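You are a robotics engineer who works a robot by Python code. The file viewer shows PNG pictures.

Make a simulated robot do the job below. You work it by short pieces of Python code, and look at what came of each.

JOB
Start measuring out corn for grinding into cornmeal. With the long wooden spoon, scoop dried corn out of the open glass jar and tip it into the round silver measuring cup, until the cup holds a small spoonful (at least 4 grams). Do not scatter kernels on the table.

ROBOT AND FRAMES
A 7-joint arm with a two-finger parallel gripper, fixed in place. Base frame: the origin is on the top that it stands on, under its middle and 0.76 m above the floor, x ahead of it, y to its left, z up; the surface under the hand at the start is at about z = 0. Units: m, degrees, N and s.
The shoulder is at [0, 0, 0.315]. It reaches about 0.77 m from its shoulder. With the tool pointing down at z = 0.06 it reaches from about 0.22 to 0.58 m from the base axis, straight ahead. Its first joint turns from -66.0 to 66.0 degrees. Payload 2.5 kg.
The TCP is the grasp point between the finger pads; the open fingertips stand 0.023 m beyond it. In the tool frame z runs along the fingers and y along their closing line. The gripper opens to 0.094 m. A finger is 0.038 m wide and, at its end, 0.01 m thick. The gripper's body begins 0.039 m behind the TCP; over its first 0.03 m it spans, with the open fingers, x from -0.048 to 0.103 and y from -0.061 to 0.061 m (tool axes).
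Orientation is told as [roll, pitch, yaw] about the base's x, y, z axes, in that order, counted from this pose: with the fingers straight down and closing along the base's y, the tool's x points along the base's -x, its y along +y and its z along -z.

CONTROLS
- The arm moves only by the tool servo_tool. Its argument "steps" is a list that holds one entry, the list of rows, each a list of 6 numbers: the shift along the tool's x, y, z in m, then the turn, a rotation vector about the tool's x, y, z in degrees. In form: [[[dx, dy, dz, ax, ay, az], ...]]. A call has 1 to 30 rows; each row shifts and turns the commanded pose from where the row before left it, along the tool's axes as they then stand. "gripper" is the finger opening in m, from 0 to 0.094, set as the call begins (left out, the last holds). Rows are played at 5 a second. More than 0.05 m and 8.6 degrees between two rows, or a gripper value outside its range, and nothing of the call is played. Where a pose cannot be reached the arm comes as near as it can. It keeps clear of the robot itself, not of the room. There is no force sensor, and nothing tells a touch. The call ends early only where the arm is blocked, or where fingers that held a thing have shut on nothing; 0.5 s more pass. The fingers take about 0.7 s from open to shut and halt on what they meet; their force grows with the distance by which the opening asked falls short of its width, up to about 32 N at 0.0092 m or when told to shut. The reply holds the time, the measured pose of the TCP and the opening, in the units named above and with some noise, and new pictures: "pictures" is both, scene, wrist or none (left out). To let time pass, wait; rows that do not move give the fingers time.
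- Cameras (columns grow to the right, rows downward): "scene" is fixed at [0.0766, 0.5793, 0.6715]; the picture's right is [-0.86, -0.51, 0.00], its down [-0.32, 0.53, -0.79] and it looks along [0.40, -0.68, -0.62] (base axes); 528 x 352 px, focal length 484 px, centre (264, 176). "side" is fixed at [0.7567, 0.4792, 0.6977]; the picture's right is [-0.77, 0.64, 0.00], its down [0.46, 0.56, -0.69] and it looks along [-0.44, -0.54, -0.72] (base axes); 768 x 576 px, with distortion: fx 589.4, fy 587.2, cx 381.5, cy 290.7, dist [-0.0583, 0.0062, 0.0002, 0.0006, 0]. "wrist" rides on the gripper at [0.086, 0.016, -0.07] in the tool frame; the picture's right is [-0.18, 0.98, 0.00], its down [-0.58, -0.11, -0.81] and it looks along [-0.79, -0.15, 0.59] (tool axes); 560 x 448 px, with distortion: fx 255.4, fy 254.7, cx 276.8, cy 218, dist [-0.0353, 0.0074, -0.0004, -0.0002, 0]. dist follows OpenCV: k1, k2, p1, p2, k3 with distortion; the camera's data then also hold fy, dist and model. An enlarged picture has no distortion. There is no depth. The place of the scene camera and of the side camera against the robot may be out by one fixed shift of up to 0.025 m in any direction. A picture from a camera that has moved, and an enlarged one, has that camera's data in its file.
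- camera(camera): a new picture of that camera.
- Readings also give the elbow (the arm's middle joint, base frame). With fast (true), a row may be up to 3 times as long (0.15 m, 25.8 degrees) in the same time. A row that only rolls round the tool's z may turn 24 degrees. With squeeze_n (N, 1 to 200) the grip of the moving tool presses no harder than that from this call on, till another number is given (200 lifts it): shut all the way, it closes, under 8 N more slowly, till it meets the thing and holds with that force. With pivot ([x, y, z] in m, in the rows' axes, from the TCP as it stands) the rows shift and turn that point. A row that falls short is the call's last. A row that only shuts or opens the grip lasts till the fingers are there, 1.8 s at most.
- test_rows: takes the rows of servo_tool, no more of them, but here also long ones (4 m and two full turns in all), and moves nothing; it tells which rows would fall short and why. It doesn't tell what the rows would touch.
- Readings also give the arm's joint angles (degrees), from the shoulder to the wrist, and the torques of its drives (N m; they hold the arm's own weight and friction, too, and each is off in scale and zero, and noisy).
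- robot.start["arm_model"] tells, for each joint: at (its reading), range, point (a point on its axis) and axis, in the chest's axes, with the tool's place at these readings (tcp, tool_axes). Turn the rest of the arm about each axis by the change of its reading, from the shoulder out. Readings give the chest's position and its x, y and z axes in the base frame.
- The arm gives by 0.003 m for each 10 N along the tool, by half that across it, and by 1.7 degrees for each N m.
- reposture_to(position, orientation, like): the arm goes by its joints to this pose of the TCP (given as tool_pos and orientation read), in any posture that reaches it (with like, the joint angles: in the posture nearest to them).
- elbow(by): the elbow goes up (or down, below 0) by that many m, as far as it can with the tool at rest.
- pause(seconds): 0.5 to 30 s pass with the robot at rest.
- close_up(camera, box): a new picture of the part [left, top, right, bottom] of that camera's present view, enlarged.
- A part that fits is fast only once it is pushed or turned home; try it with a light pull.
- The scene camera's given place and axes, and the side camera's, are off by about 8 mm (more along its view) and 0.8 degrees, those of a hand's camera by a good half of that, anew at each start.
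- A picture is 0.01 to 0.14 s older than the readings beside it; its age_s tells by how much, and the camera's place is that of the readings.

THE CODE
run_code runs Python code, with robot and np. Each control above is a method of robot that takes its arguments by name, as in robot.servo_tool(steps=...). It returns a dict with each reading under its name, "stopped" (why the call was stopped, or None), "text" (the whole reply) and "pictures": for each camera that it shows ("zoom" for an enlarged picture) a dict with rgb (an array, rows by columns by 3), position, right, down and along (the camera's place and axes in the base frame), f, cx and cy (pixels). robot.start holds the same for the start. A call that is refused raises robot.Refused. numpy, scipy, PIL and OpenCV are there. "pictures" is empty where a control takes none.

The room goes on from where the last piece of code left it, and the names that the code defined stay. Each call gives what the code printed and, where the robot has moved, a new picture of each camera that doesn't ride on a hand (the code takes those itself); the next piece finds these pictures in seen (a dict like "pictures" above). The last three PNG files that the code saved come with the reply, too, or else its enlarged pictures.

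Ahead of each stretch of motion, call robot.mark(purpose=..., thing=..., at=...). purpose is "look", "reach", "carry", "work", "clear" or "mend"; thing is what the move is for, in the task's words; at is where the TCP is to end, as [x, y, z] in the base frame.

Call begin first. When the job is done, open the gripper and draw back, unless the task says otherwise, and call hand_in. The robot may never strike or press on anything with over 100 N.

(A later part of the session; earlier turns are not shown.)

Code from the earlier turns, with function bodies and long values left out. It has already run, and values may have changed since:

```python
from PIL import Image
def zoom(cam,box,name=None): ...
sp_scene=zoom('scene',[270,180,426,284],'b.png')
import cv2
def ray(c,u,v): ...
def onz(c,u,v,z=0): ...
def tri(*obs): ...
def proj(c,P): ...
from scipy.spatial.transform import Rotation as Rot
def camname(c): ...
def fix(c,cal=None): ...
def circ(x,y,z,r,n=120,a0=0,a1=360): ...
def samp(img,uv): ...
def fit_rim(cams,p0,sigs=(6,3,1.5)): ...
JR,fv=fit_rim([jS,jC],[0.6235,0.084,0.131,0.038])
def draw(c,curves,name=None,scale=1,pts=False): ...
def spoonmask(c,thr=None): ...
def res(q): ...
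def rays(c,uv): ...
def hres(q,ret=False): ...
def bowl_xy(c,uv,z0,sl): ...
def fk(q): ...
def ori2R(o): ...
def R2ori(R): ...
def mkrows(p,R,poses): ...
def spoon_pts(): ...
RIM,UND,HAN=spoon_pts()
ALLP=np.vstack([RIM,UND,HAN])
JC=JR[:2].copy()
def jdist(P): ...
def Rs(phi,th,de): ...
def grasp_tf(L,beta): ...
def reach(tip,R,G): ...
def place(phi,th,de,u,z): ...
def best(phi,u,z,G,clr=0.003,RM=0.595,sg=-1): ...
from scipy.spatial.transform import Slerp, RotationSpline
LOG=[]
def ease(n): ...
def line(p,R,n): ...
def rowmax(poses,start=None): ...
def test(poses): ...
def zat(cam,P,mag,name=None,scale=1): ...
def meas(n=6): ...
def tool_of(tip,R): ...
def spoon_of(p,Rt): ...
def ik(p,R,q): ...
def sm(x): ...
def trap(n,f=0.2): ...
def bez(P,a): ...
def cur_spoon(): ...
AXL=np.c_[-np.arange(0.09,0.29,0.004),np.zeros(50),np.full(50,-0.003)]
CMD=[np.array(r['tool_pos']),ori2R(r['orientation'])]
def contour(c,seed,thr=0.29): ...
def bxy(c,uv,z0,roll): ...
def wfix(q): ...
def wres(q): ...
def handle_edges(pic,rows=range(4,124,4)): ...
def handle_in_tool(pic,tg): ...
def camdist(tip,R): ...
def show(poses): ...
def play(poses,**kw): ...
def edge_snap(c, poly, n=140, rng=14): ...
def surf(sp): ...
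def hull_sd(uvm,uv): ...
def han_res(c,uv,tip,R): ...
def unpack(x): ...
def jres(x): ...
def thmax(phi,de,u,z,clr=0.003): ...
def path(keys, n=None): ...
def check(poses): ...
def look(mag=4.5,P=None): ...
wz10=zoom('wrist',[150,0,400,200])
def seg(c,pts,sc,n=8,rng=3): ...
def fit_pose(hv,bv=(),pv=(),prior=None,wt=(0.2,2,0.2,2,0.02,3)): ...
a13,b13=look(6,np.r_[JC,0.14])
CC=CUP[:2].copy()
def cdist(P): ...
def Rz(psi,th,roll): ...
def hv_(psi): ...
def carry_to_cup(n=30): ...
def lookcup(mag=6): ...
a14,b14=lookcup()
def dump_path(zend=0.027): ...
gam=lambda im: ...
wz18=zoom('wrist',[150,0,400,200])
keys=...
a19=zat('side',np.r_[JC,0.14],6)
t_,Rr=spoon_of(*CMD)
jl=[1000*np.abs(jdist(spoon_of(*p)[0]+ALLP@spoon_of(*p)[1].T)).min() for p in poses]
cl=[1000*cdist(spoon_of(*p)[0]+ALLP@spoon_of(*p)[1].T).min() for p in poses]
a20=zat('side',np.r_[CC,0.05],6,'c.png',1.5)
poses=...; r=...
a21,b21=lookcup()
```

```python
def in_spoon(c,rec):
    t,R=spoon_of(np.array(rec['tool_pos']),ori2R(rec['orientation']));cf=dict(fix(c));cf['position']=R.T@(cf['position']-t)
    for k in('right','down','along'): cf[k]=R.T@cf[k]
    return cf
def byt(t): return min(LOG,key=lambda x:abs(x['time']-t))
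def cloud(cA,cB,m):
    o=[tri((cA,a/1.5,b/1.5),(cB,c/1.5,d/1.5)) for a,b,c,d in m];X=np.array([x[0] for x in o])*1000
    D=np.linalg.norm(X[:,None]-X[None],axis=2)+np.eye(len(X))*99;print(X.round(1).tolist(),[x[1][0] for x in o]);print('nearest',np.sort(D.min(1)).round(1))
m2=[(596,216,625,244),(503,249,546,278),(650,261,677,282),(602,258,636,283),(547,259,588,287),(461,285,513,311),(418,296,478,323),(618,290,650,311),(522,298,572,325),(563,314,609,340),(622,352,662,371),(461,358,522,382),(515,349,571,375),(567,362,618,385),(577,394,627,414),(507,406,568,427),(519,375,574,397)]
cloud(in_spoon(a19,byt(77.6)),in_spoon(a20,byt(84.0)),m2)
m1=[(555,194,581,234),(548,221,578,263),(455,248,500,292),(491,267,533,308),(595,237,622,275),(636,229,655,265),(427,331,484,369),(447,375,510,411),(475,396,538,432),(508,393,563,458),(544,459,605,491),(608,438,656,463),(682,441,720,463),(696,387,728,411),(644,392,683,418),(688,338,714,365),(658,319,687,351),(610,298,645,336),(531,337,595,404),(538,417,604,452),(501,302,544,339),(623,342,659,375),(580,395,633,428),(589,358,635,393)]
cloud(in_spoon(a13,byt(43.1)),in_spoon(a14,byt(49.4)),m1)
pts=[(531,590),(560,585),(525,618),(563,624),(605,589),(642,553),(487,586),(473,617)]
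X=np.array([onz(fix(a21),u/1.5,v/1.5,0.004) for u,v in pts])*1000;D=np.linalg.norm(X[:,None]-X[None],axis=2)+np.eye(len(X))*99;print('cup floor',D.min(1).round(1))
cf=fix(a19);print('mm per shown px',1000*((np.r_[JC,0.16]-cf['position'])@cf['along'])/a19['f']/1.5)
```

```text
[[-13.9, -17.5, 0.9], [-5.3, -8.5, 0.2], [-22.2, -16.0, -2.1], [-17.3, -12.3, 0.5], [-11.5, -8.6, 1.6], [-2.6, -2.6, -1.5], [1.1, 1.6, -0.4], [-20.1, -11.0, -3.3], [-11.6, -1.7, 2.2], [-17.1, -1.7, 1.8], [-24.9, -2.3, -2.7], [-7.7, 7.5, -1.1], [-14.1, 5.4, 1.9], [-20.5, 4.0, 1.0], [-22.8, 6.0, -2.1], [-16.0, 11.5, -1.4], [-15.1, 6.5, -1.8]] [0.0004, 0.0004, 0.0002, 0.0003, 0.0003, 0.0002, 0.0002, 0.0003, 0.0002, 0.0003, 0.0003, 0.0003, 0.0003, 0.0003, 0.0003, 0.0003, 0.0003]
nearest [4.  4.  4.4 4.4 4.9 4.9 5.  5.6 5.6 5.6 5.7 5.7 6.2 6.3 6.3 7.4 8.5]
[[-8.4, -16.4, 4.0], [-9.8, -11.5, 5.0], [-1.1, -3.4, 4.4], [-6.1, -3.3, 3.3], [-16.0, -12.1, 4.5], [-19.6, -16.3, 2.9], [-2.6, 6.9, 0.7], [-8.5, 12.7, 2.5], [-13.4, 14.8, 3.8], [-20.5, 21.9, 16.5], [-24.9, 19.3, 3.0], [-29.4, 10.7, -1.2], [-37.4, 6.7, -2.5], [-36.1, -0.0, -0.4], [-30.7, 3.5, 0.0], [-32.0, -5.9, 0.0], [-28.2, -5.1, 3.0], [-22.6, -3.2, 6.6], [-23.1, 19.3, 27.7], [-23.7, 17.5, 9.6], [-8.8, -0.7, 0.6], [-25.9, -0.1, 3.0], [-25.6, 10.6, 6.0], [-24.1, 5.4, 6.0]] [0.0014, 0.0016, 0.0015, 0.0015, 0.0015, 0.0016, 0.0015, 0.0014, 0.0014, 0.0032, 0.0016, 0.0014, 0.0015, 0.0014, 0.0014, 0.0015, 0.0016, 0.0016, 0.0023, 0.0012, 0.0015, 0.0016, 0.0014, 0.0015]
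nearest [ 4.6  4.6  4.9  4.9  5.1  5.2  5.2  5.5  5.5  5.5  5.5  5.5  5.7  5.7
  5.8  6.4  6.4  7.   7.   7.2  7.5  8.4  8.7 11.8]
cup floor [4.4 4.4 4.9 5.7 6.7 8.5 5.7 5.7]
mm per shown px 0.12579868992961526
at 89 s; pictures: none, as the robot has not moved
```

```python
sh=hv_(-126.93);RF=np.c_[sh,np.cross([0,0,-1.],sh),[0,0,-1.]]@Rot.from_euler('y',1.7,degrees=True).as_matrix();print(RF[:,0])
PF=np.array([0.3312,0.0142,0.0243])
P_,R_=CMD[0].copy(),CMD[1].copy();sl=Slerp([0,1],Rot.from_matrix([R_,RF]));poses=[]
PH=PF+[0,0,0.012]
for a in trap(24,0.22):
    p=bez([P_,P_+[-0.015,0.04,0.17],P_+[-0.04,-0.10,0.05],PH+[0.01,0.02,0.12],PH],a)
    poses.append((p,sl(float(sm((a-0.08)/0.88))).as_matrix()))
print(rowmax(poses));test(poses+[(PF,RF)])
q=np.array(LOG[-1]['joint angles'])
for p,R in poses:
    q=ik(p,R,q);t2,R2=spoon_of(p,R);X=np.vstack([t2+ALLP@R2.T,t2+AXL@R2.T]);print(p,t2,round(1000*cdist(X).min()),round(X[:,2].min(),3),q.round(0),fk(q)[2][3].round(2))
```

```text
[-0.6006 -0.799   0.0297]
(np.float64(0.031142010176042536), np.float64(7.0516811316731))
every row is in reach
[0.4391 0.2719 0.2538] [0.4655 0.194  0.0339] 15 0.033 [ 23.  74.  72.  80.  -1.  52. -90.] [ 0.28 -0.09  0.39]
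[0.4377 0.2745 0.267 ] [0.4642 0.1966 0.0471] 20 0.046 [ 23.  73.  73.  80.  -1.  52. -88.] [ 0.28 -0.09  0.4 ]
[0.4355 0.2767 0.2847] [0.462  0.1989 0.0648] 30 0.064 [ 23.  71.  74.  80.  -0.  52. -87.] [ 0.27 -0.09  0.41]
[0.4324 0.2765 0.3023] [0.4586 0.198  0.0826] 42 0.082 [ 24.  69.  75.  80.   0.  53. -85.] [ 0.27 -0.09  0.42]
[0.4286 0.2725 0.316 ] [0.4528 0.1892 0.0978] 52 0.097 [ 25.  66.  75.  82.   1.  53. -83.] [ 0.26 -0.09  0.43]
[0.4243 0.2648 0.3238] [0.4443 0.1723 0.1089] 59 0.108 [ 27.  63.  75.  84.   1.  52. -80.] [ 0.25 -0.1   0.44]
[0.4195 0.2539 0.326 ] [0.4333 0.1489 0.1164] 68 0.115 [ 29.  60.  74.  87.   1.  52. -78.] [ 0.24 -0.1   0.46]
[0.4142 0.2403 0.3232] [0.4198 0.1206 0.1213] 83 0.12 [ 31.  56.  73.  90.   1.  50. -74.] [ 0.23 -0.11  0.48]
[0.4086 0.2244 0.316 ] [0.4038 0.0888 0.1244] 104 0.123 [ 33.  52.  72.  93.   1.  49. -71.] [ 0.22 -0.11  0.49]
[0.4025 0.2068 0.305 ] [0.3856 0.0554 0.1264] 129 0.125 [ 35.  48.  69.  97.   0.  48. -68.] [ 0.2  -0.11  0.51]
[0.3961 0.1879 0.2908] [0.3654 0.0218 0.1277] 154 0.126 [ 36.  44.  67. 101.  -1.  46. -64.] [ 0.19 -0.11  0.52]
[0.3894 0.1681 0.2737] [ 0.3438 -0.0106  0.1285] 175 0.126 [ 37.  40.  63. 104.  -2.  45. -61.] [ 0.18 -0.1   0.54]
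[0.3825 0.1479 0.2544] [ 0.3215 -0.0407  0.1285] 180 0.126 [ 36.  37.  59. 108.  -4.  43. -57.] [ 0.17 -0.09  0.55]
[0.3755 0.1277 0.2331] [ 0.2991 -0.0675  0.1275] 176 0.124 [ 34.  35.  54. 111.  -7.  41. -52.] [ 0.16 -0.08  0.55]
[0.3685 0.108  0.2105] [ 0.2773 -0.0908  0.125 ] 166 0.121 [ 31.  33.  48. 114. -10.  39. -47.] [ 0.16 -0.07  0.56]
[0.3616 0.089  0.1867] [ 0.257  -0.1104  0.1205] 145 0.115 [ 27.  33.  42. 116. -14.  36. -42.] [ 0.17 -0.06  0.56]
[0.3549 0.0714 0.1622] [ 0.2386 -0.1266  0.1133] 128 0.106 [ 22.  33.  35. 118. -19.  34. -36.] [ 0.18 -0.06  0.55]
[0.3487 0.0553 0.1373] [ 0.2226 -0.1398  0.1032] 118 0.094 [ 18.  35.  29. 119. -23.  31. -31.] [ 0.19 -0.05  0.55]
[0.343  0.0412 0.1123] [ 0.2096 -0.1506  0.0897] 116 0.079 [ 14.  38.  23. 120. -27.  28. -26.] [ 0.2  -0.04  0.54]
[0.3382 0.0298 0.088 ] [ 0.2    -0.1594  0.0731] 121 0.061 [ 11.  41.  18. 120. -30.  24. -22.] [ 0.21 -0.03  0.53]
[0.3347 0.0218 0.0667] [ 0.1943 -0.166   0.0553] 127 0.043 [  8.  44.  14. 120. -32.  21. -20.] [ 0.23 -0.03  0.51]
[0.3326 0.0171 0.0502] [ 0.1919 -0.1706  0.0393] 133 0.027 [  7.  47.  12. 120. -34.  18. -19.] [ 0.24 -0.02  0.5 ]
[0.3315 0.0148 0.0398] [ 0.1908 -0.1728  0.029 ] 137 0.016 [  7.  48.  11. 119. -34.  17. -19.] [ 0.24 -0.02  0.49]
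[0.3312 0.0142 0.0363] [ 0.1905 -0.1734  0.0254] 138 0.013 [  6.  49.  10. 119. -35.  16. -19.] [ 0.24 -0.02  0.49]
at 89 s; pictures: scene, side
```

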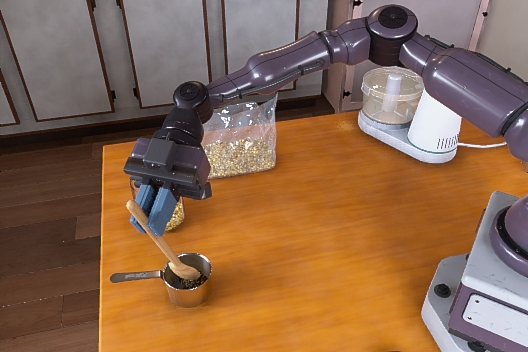

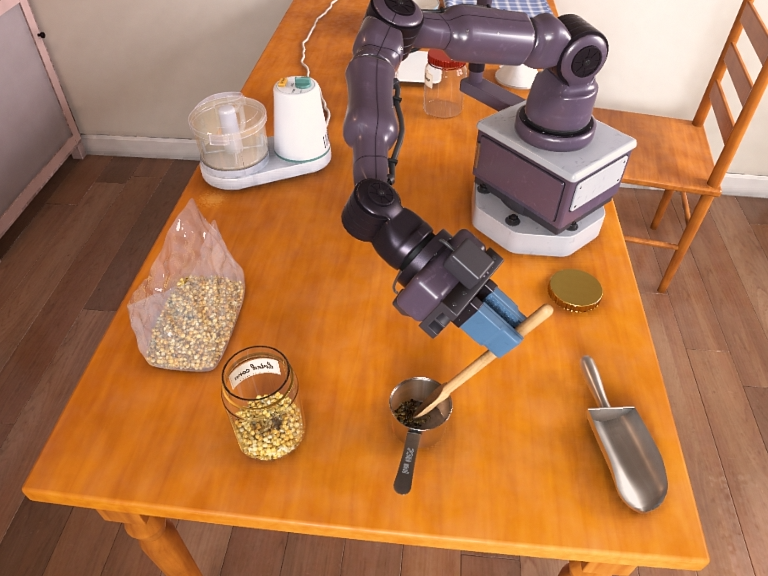

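```python
PF=np.array([0.3312,0.0142,0.0248]);poses=[]
n=26;t=(np.arange(n)+0.5)/n;v=np.sin(np.minimum(1,t/0.2)*np.pi/2)*np.sin(np.minimum(1,(1-t)/0.32)*np.pi/2)**1.6
for a in np.cumsum(v)/v.sum():
    p=bez([P_,P_+[-0.012,0.035,0.145],P_+[-0.04,-0.10,0.0],PF+[0.008,0.016,0.10],PF],a)
    poses.append((p,sl(float(sm((a-0.08)/0.86))).as_matrix()))
XS=[np.vstack([spoon_of(*p)[0]+ALLP@spoon_of(*p)[1].T,spoon_of(*p)[0]+AXL@spoon_of(*p)[1].T]) for p in poses]
cl=[1000*cdist(X).min() for X in XS];zl=[1000*X[:,2].min() for X in XS];print(np.round(cl),np.round(zl),rowmax(poses))
assert min(cl)>12 and min(zl)>0 and rowmax(poses)[1]<8.5
robot.mark(purpose='carry',thing='long wooden spoon back to its place',at=[float(x) for x in PF])
r=play(poses)
hC22=zoom('scene',[270,180,426,284]);Image.fromarray(np.vstack([sp_scene['rgb'],hC22['rgb']])).resize((792,1056),Image.LANCZOS).save('a.png')
cupS2=zat('side',np.r_[CC,0.02],6);cupC2=zat('scene',np.r_[CC,0.02],6)
Image.fromarray(np.hstack([gam(cupS2['rgb'][40:440,180:590]),gam(cv2.resize(cupC2['rgb'][0:293,115:415],(410,400),interpolation=cv2.INTER_CUBIC))])).resize((1640,800),Image.LANCZOS).save('c.png')
```

```text
[ 15.  19.  26.  34.  38.  40.  47.  63.  86. 112. 137. 151. 154. 151.
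 136. 118. 107. 105. 110. 118. 127. 133. 137. 138. 139. 139.] [32. 44. 58. 72. 82. 89. 93. 95. 96. 96. 96. 97. 97. 96. 94. 89. 83. 73.
 60. 46. 32. 19. 10.  4.  2.  1.] (np.float64(0.029959684821083948), np.float64(7.16047252377234))
t 95.0 pos [0.3322, 0.0169, 0.0237] ori [-0.4, 1.5, 53.0] open 0.0112 err [ 0.001   0.0027 -0.0011] [-0.0806 -0.4397 -0.0588] stop None
  q [2.5, 51.0, 6.4, 118.3, -29.1, 13.2, -22.9] tau [0.41, -8.56, 0.55, -1.13, 0.06, 0.09, 0.06]
at 95 s; pictures: scene, side, a.png, c.png
```

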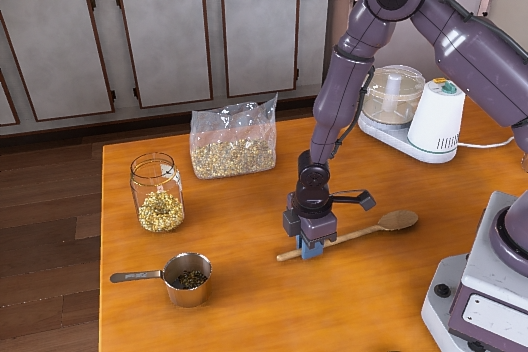

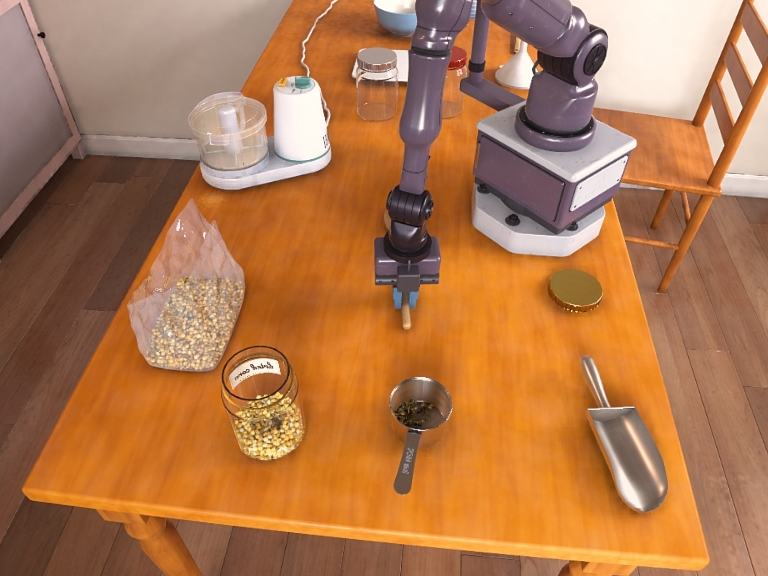

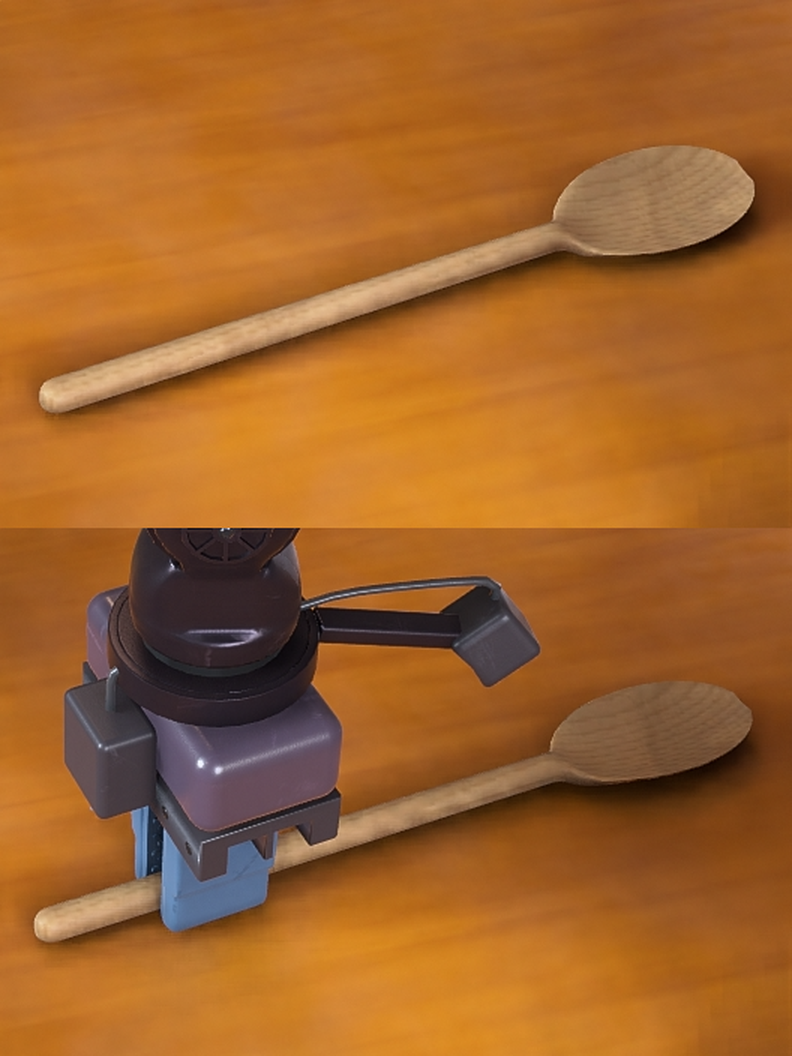

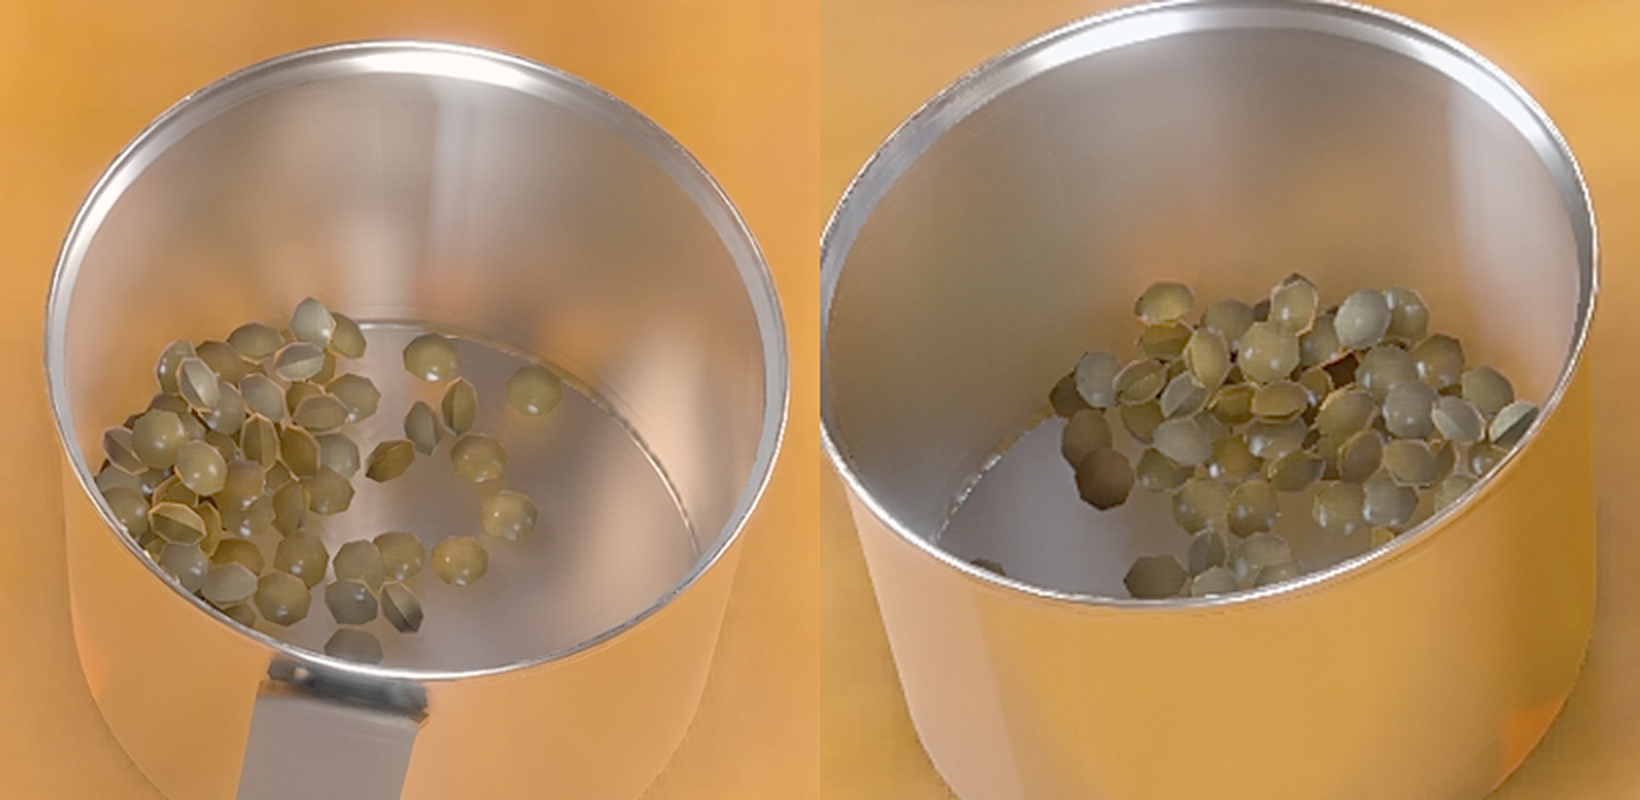

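```python
def grid(c,box,sc,name,g=0.55):
    x0,y0,x1,y1=box;im=(255*(c['rgb'][y0:y1,x0:x1]/255.)**g).astype(np.uint8)
    im=cv2.resize(im,None,fx=sc,fy=sc,interpolation=cv2.INTER_CUBIC);Image.fromarray(im).save(name);return im
def avg(cam,P,mag,n=5):
    zs=[zat(cam,P,mag) for i in range(n)];z=dict(zs[0]);z['rgb']=np.mean([q['rgb'] for q in zs],0).astype(np.uint8);return z
cupS2=avg('side',np.r_[CC,0.02],6);cupC2=avg('scene',np.r_[CC,0.02],6)
grid(cupS2,(215,175,475,385),5,'a.png');grid(cupC2,(160,90,390,230),5,'b.png')
jz=avg('side',np.r_[JC,0.015],6,3);grid(jz,(160,80,620,520),2.5,'c.png',1.3);
```

```text
at 95 s; pictures: a.png, b.png, c.png
```

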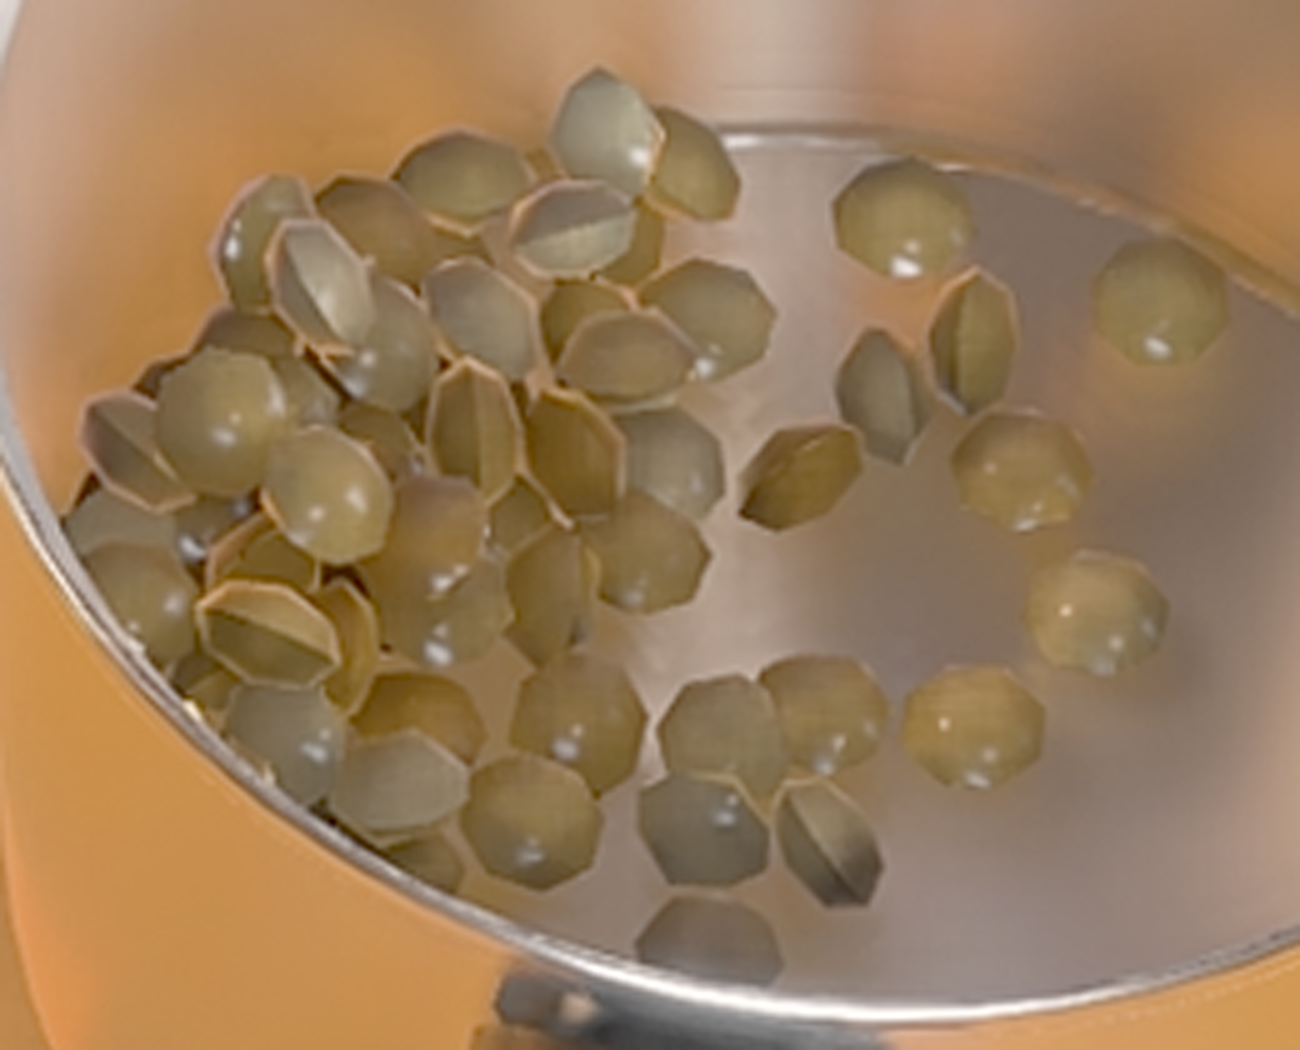

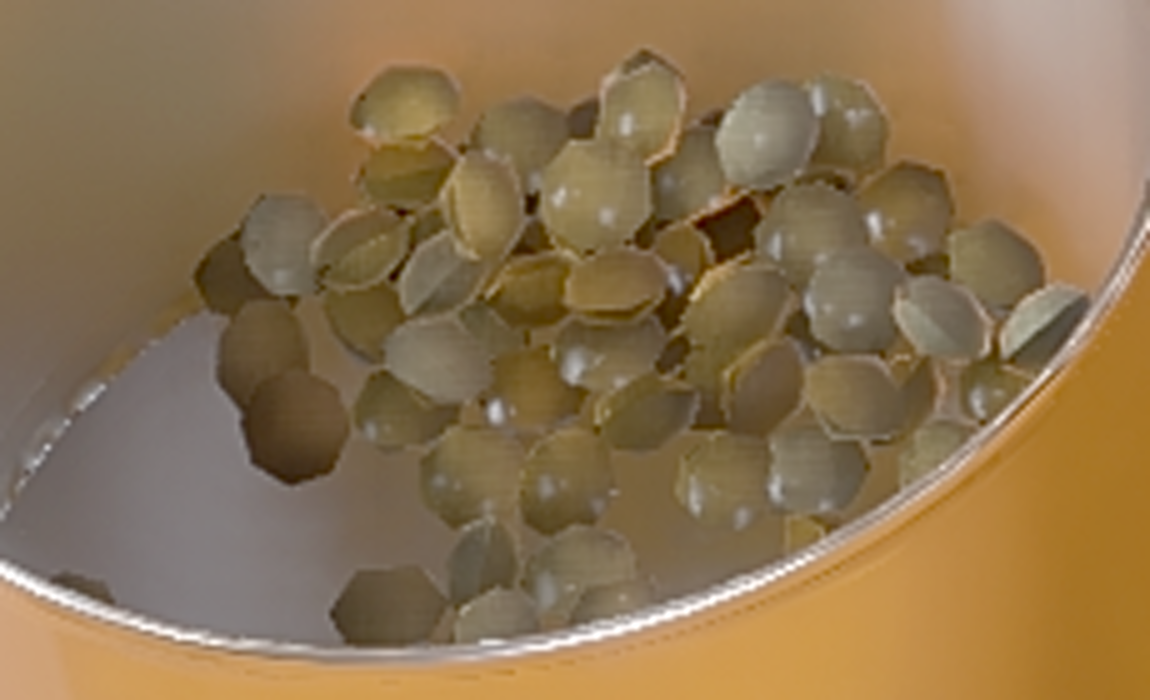

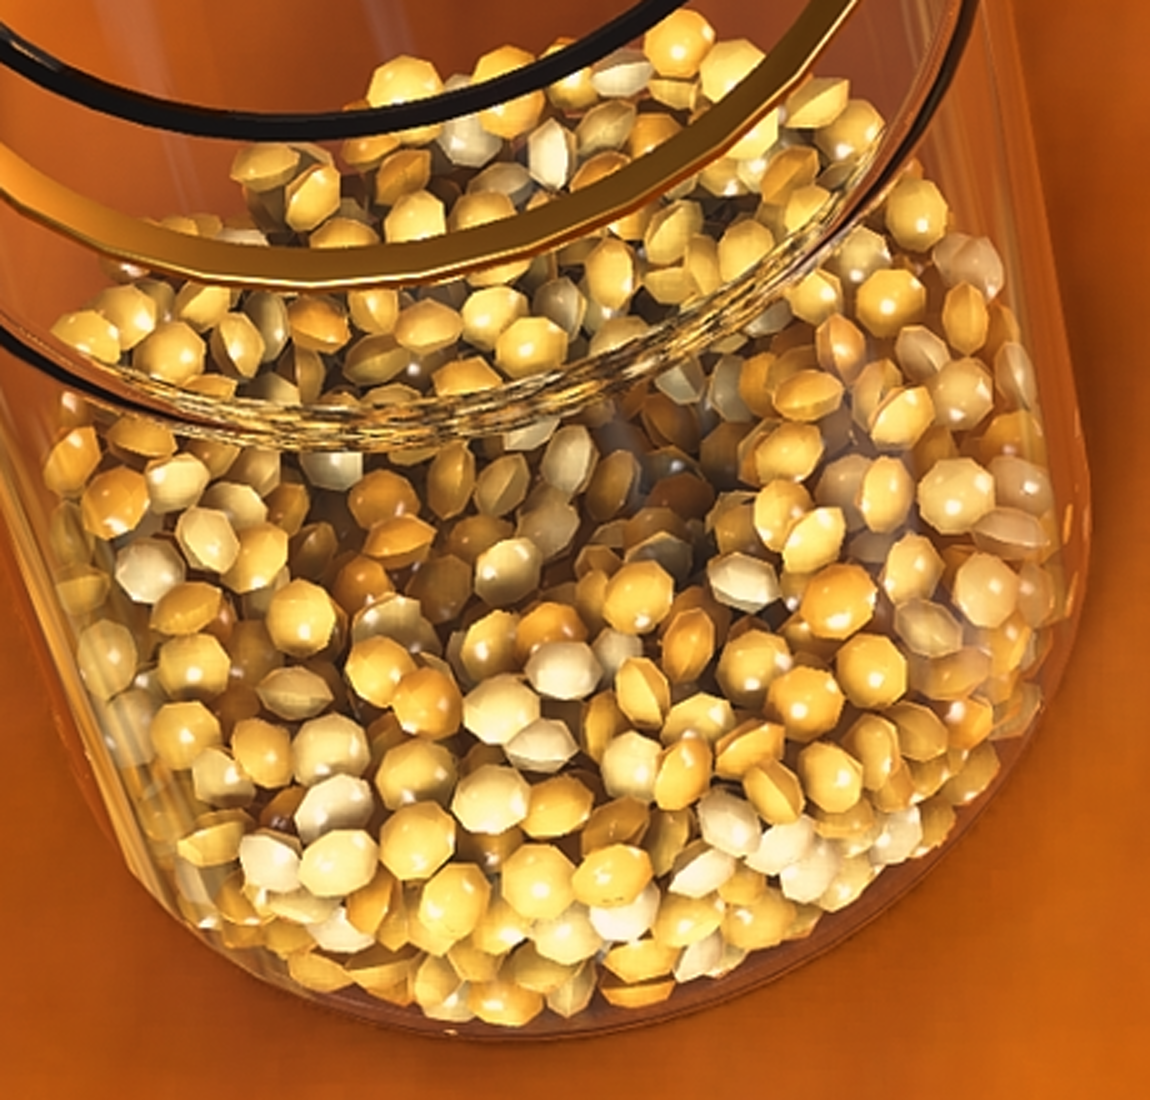

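```python
pts=[(727,737),(822,714),(704,829),(830,844),(708,950),(974,726),(1096,612),(1021,468),(973,340),(882,395),(801,476),(902,218),(1160,302),(578,725),(532,820),(642,552),(657,463),(551,597),(708,319),(445,605),(415,728)]
X=np.array([onz(fix(cupS2),215+u/5,175+v/5,0.004) for u,v in pts])*1000
D=np.linalg.norm(X[:,None]-X[None],axis=2);d=np.sort(D[np.triu_indices(len(X),1)]);print(d[:16].round(2))
ptc=[(473,478),(568,480),(730,480),(815,470),(483,570),(580,575),(497,640),(389,612),(263,355),(295,425),(404,410),(648,412),(535,398)]
Y=np.array([onz(fix(cupC2),160+u/5,90+v/5,0.004) for u,v in ptc])*1000
D=np.linalg.norm(Y[:,None]-Y[None],axis=2);d=np.sort(D[np.triu_indices(len(Y),1)]);print(d[:12].round(2))
cf=fix(cupS2);k=1000*((np.r_[CC,0.004]-cf['position'])@cf['along'])/cupS2['f']/5;print('width',142*k,'thickness',85*k)
for dd in(4.4,4.7,5.0,5.5): print(dd,[round(n*np.pi/6*dd**3*1.25e-3,1) for n in(61,64,68)])
```

```text
[4.46 4.72 4.79 4.8  4.84 5.18 5.32 5.63 5.75 6.1  6.51 6.53 6.62 6.66
 6.67 6.8 ]
[4.85 5.17 5.47 5.58 5.72 5.8  6.22 6.23 6.37 6.48 6.51 6.69]
width 6.343480859214787 thickness 3.797154035445471
4.4 [3.4, 3.6, 3.8]
4.7 [4.1, 4.3, 4.6]
5.0 [5.0, 5.2, 5.6]
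5.5 [6.6, 7.0, 7.4]
at 95 s; pictures: none, as the robot has not moved
```

```python
tipA,RA=place(-108,10,0,-0.006,0.148);PA,RTA=tool_of(tipA,RA)
P_,R_=CMD[0].copy(),CMD[1].copy();sl=Slerp([0,1],Rot.from_matrix([R_,RTA]));poses=[]
for a in trap(23,0.2):
    p=bez([P_,P_+[0.01,0.005,0.16],PA+[-0.10,0.01,0.025],PA],a)
    poses.append((p,sl(float(np.clip(bez([0,0.03,0.72,1],a),0,1))).as_matrix()))
XS=[np.vstack([spoon_of(*p)[0]+ALLP@spoon_of(*p)[1].T,spoon_of(*p)[0]+AXL@spoon_of(*p)[1].T]) for p in poses]
jl=[1000*np.abs(jdist(X)).min() for X in XS];zl=[1000*X[:,2].min() for X in XS];cl=[1000*cdist(X).min() for X in XS];print(np.round(jl),np.round(zl),min(cl),rowmax(poses))
bagd=min((((X[:,:2]-[0.515,-0.173])@np.array([-0.705,0.709])).min()) for X in XS);print('bag',bagd)
tr=robot.test_rows(steps=[mkrows(CMD[0],CMD[1],poses)]);print(tr['text'])
assert min(jl)>17 and min(zl)>0 and min(cl)>30 and bagd>0.06 and 'every row' in tr['text']
robot.mark(purpose='carry',thing='long wooden spoon back to the glass jar',at=[float(x) for x in PA])
r=play(poses)
a23,b23=look(5,np.r_[JC,0.16]);wz23=zoom('wrist',[150,0,400,200]);Image.fromarray(np.hstack([wz10['rgb'],wz23['rgb']])).save('c.png');print(cur_spoon()[0],spoon_of(*CMD)[0])
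```

```text
[219. 218. 214. 208. 199. 190. 180. 173. 171. 175. 181. 176. 170. 157.
 133. 106.  78.  51.  29.  20.  25.  29.  30.] [  5.  16.  32.  50.  68.  84.  97. 109. 118. 126. 132. 137. 141. 144.
 147. 150. 152. 153. 154. 153. 151. 149. 148.] 124.30878620514154 (np.float64(0.030674271049134276), np.float64(5.476963961568583))
bag 0.09007680137672057
every row is in reach
t 99.9 pos [0.6298, 0.1154, 0.381] ori [-3.8, -79.2, 73.4] open 0.0112 err [-0.0022  0.0001 -0.0003] [-0.0183 -0.2459  0.0324] stop None
  q [24.1, 73.6, 73.1, 41.0, 9.1, 55.7, -81.1] tau [0.14, -12.0, 4.51, -2.19, 1.14, -0.25, 0.06]
jar (array([0.6231, 0.084 , 0.1325, 0.0379]), np.float64(185.2764896257957))
[0.6236 0.0897 0.1477] [0.6249 0.0897 0.148 ]
at 100 s; pictures: scene, side, a.png, b.png, c.png
```

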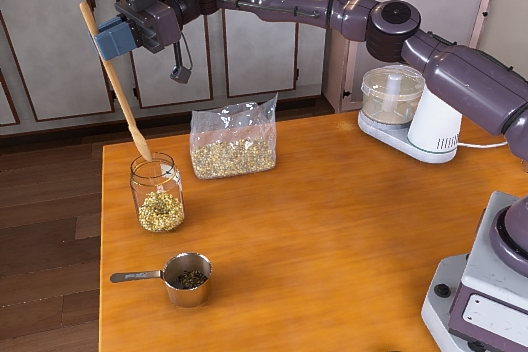

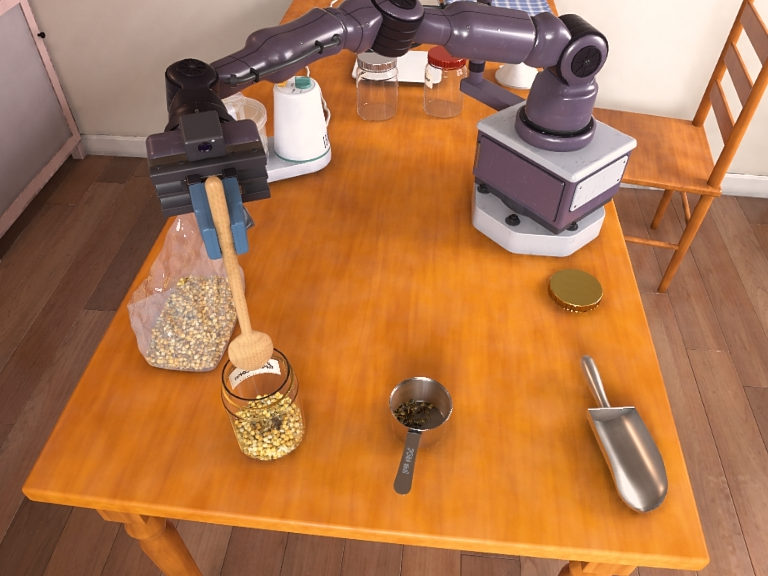

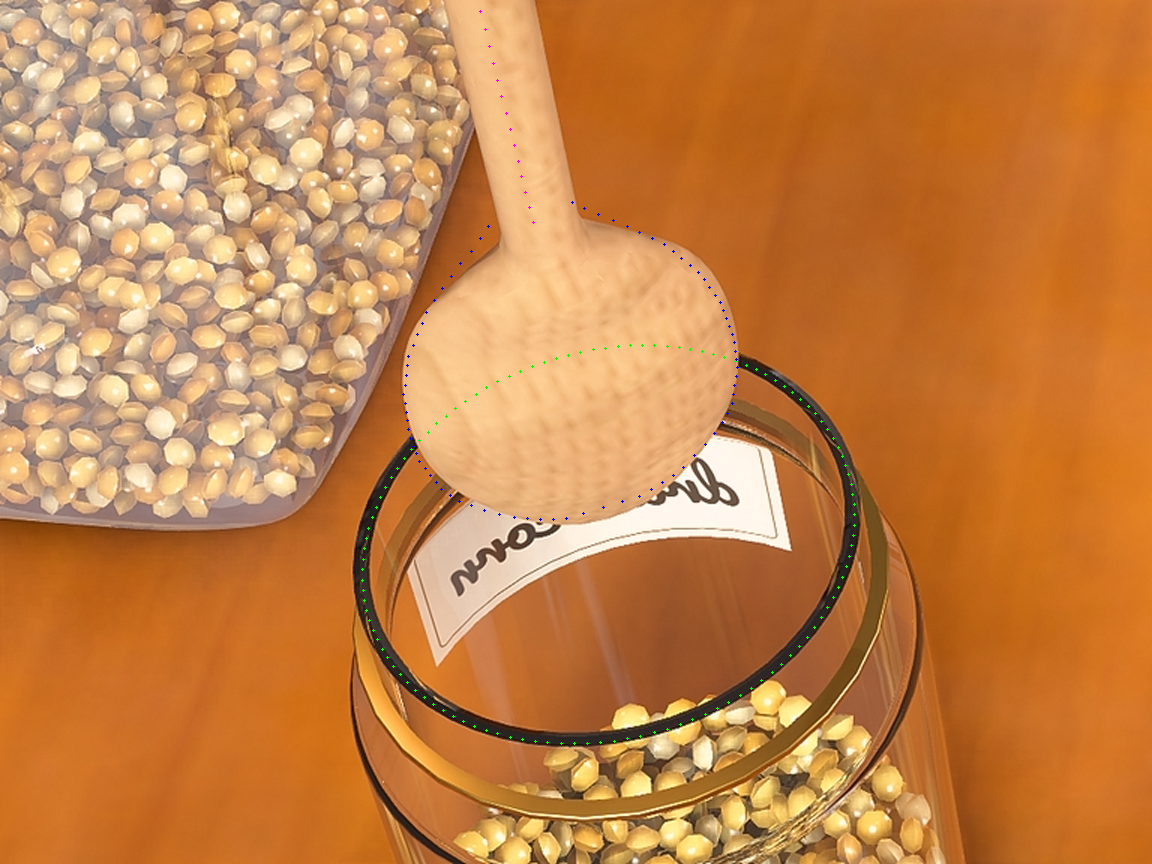

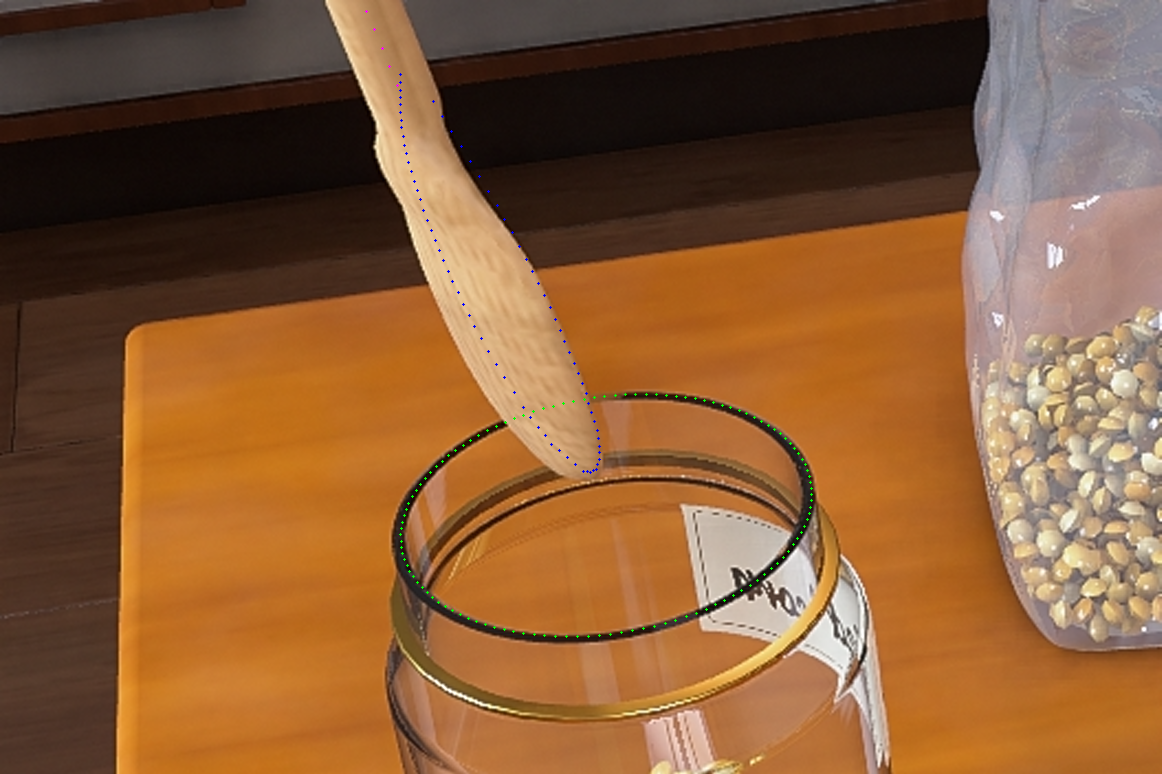

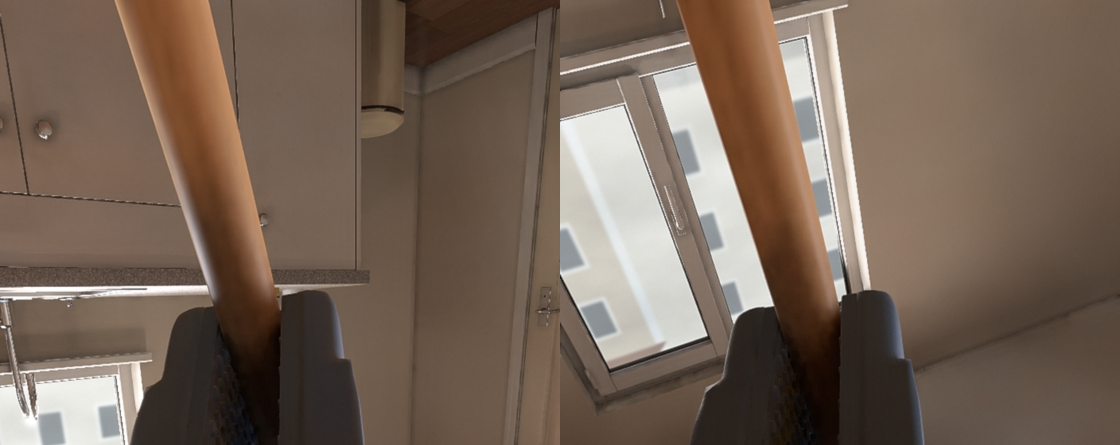

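```python
keys=[(0,-0.006,0.148,-108,0,10),(4,-0.011,0.092,-106,0,7),(8,-0.018,0.036,-104,0,None),(10,-0.0178,0.022,-103.5,0,None),(13,-0.008,0.0135,-103,0,None),(17,0.010,0.0113,-102.5,0,None),(20,0.023,0.0113,-102,0.2,None),(23,0.032,0.0138,-101.5,0.7,None),(26,0.037,0.020,-100.5,1.4,None),(30,0.0389,0.031,-98,2.8,None)]
poses=path(keys);check(poses);print(min(camdist(*spoon_of(*p)) for p in poses))
jl=[1000*jdist(spoon_of(*p)[0]+ALLP@spoon_of(*p)[1].T).min() for p in poses];assert min(jl)>2.6
robot.mark(purpose='work',thing='dried corn in the glass jar',at=[float(x) for x in poses[-1][0]])
r=play(poses)
a24,b24=look();print(cur_spoon()[0],spoon_of(*CMD)[0])
```

```text
front [26.  17.  10.2  8.9 10.8 12.9 11.7 11.2 11.4 11.5 12.6 14.7 16.5 18.1
 19.1 19.6 19.5 18.8 17.6 15.8 14.  12.1 10.3  8.3  6.6  5.5  4.7  4.1
  3.7  3.6] 
rear [39.3 25.5 10.8  7.4  6.   4.1  3.1  3.   3.   3.   3.   3.   3.   3.1
  3.   3.   3.   3.1  3.2  3.1  3.   3.1  3.1  3.   3.2  3.   2.8  3.
  3.   3.1] 
reach 594.0145816159064 (np.float64(0.01819398342538711), np.float64(2.0720190600622366))
0.027999147501995808
t 106.1 pos [0.6206, 0.1549, 0.2373] ori [-7.4, -57.8, 87.4] open 0.0112 err [-0.0005 -0.0002 -0.0012] [-0.0254 -0.2425 -0.2873] stop None
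  q [11.9, 81.0, 60.1, 30.3, -1.6, 64.9, -86.4] tau [0.1, -13.17, 2.88, -3.4, 0.76, -0.04, 0.06]
jar (array([0.623 , 0.0838, 0.1325, 0.038 ]), np.float64(168.54009419992997))
[0.6182 0.0451 0.0298] [0.6184 0.0454 0.031 ]
at 107 s; pictures: scene, side, a.png, b.png
```

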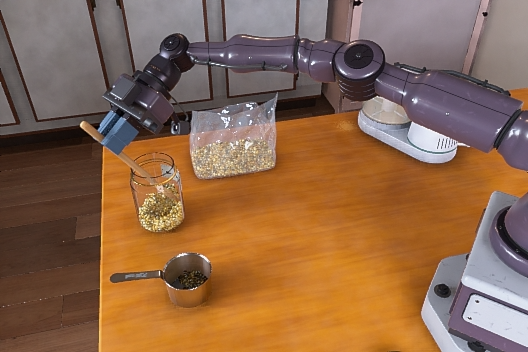

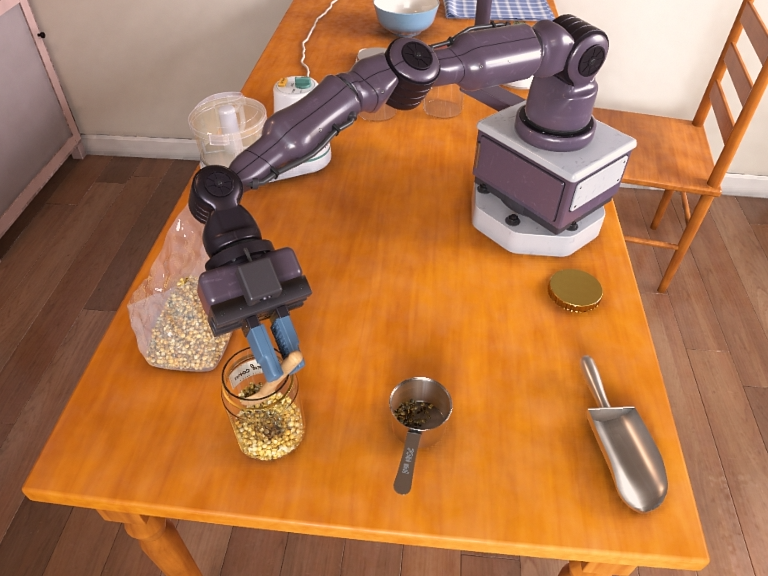

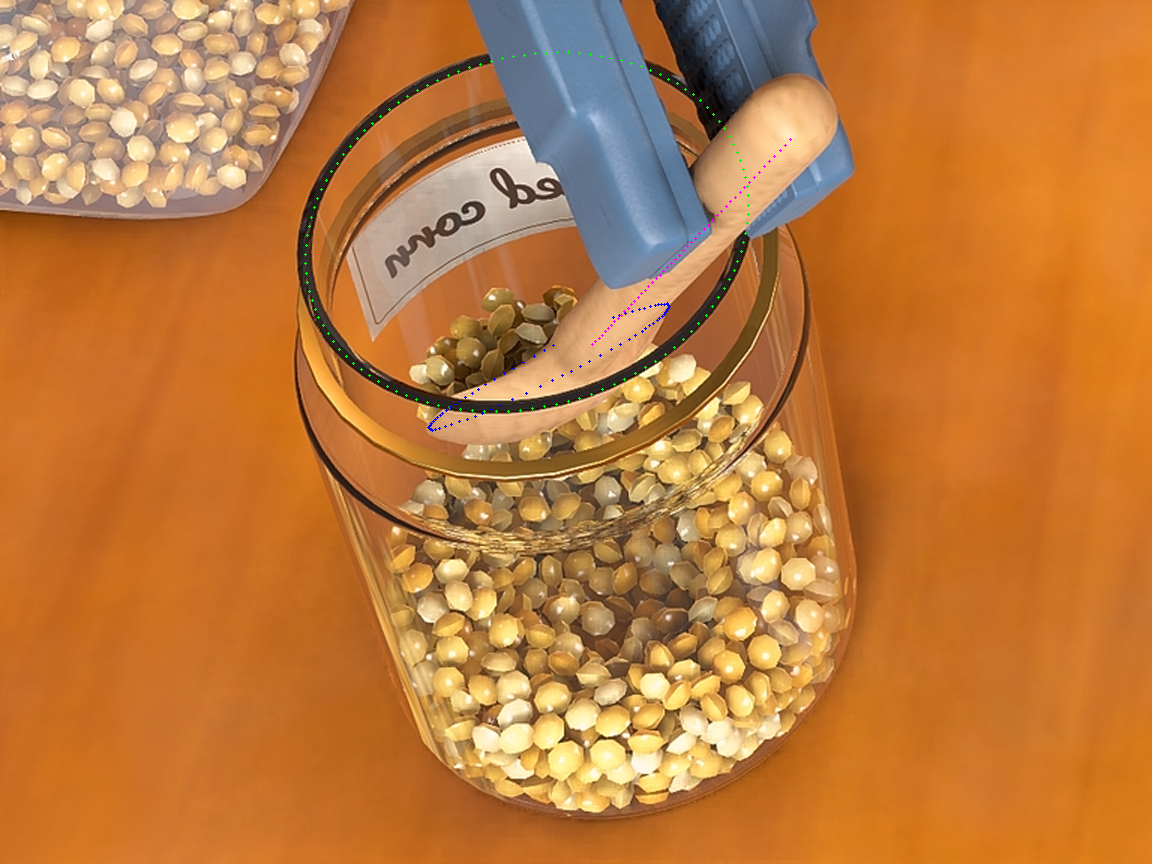

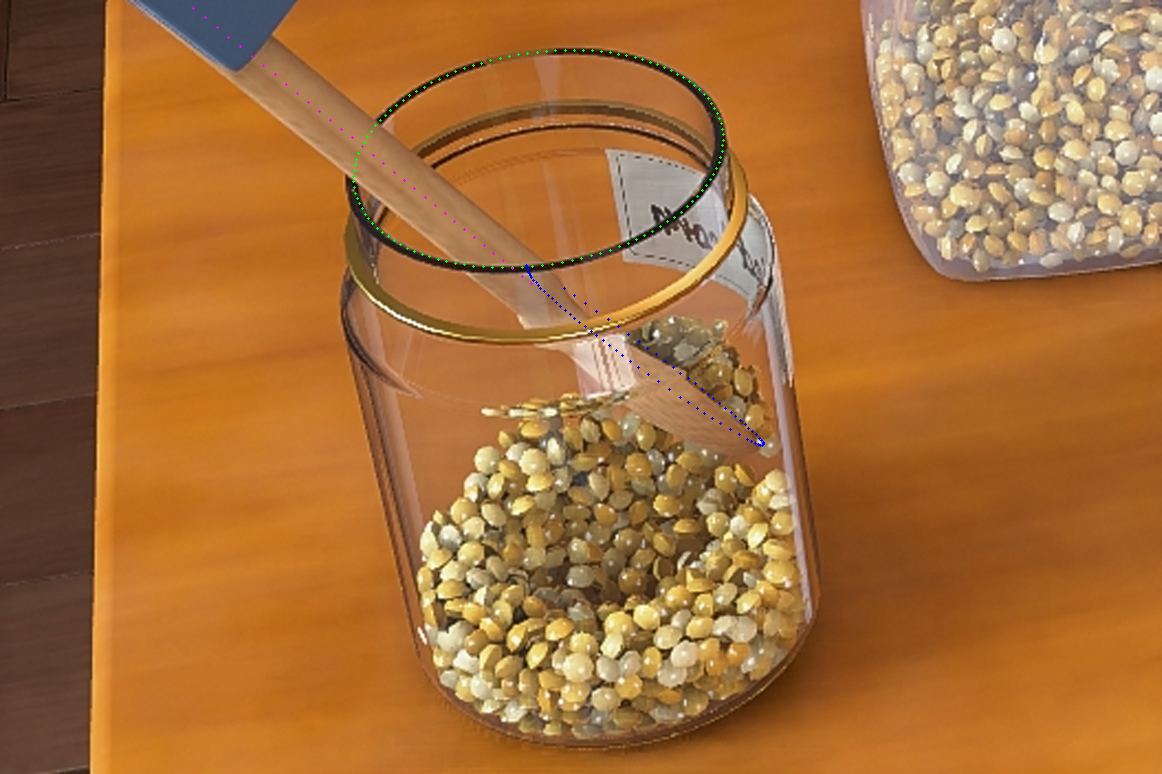

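```python
def K(i,u,z,phi,de,clr=0.0034): return (i,u,z,phi,de,thmax(phi,de,u,z,clr))
keys=[(0,0.0389,0.031,-98,2.8,None),K(8,0.0389,0.048,-91.5,5.4),K(17,0.0389,0.070,-80.5,7.6),K(25,0.0383,0.087,-68.5,6.4),K(30,0.0372,0.094,-64,4.9)]
poses=path(keys);check(poses)
robot.mark(purpose='work',thing='dried corn in the glass jar',at=[float(x) for x in poses[-1][0]])
r=play(poses)
a25,b25=look(6,np.r_[JC,0.11]);print(cur_spoon()[0],spoon_of(*CMD)[0])
```

```text
front [3.6 3.6 3.5 3.5 3.5 3.5 3.5 3.5 3.5 3.5 3.5 3.5 3.5 3.5 3.4 3.4 3.4 3.4
 3.5 3.5 3.6 3.7 3.8 3.9 4.  4.2 4.5 4.8 5.  5.1] 
rear [3.1 3.1 3.2 3.2 3.2 3.3 3.4 3.4 3.4 3.4 3.4 3.4 3.3 3.3 3.3 3.3 3.4 3.5
 3.4 3.4 3.4 3.3 3.4 3.3 3.4 3.4 3.4 3.5 3.4 3.4] 
reach 595.4215210631905 (np.float64(0.003902666423276464), np.float64(1.868992759194873))
t 113.7 pos [0.5433, 0.2035, 0.2444] ori [-5.9, -35.2, 121.7] open 0.0112 err [0.0003 0.0005 0.0001] [-0.2632 -0.0674 -0.2867] stop None
  q [0.9, 74.1, 51.9, 29.6, -13.6, 87.1, -99.8] tau [-0.34, -12.04, 2.48, -3.72, 0.73, 0.1, 0.04]
jar (array([0.6229, 0.0837, 0.1324, 0.038 ]), np.float64(151.66782659121458))
[0.6402 0.0505 0.095 ] [0.6405 0.0512 0.094 ]
at 115 s; pictures: scene, side, a.png, b.png
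```

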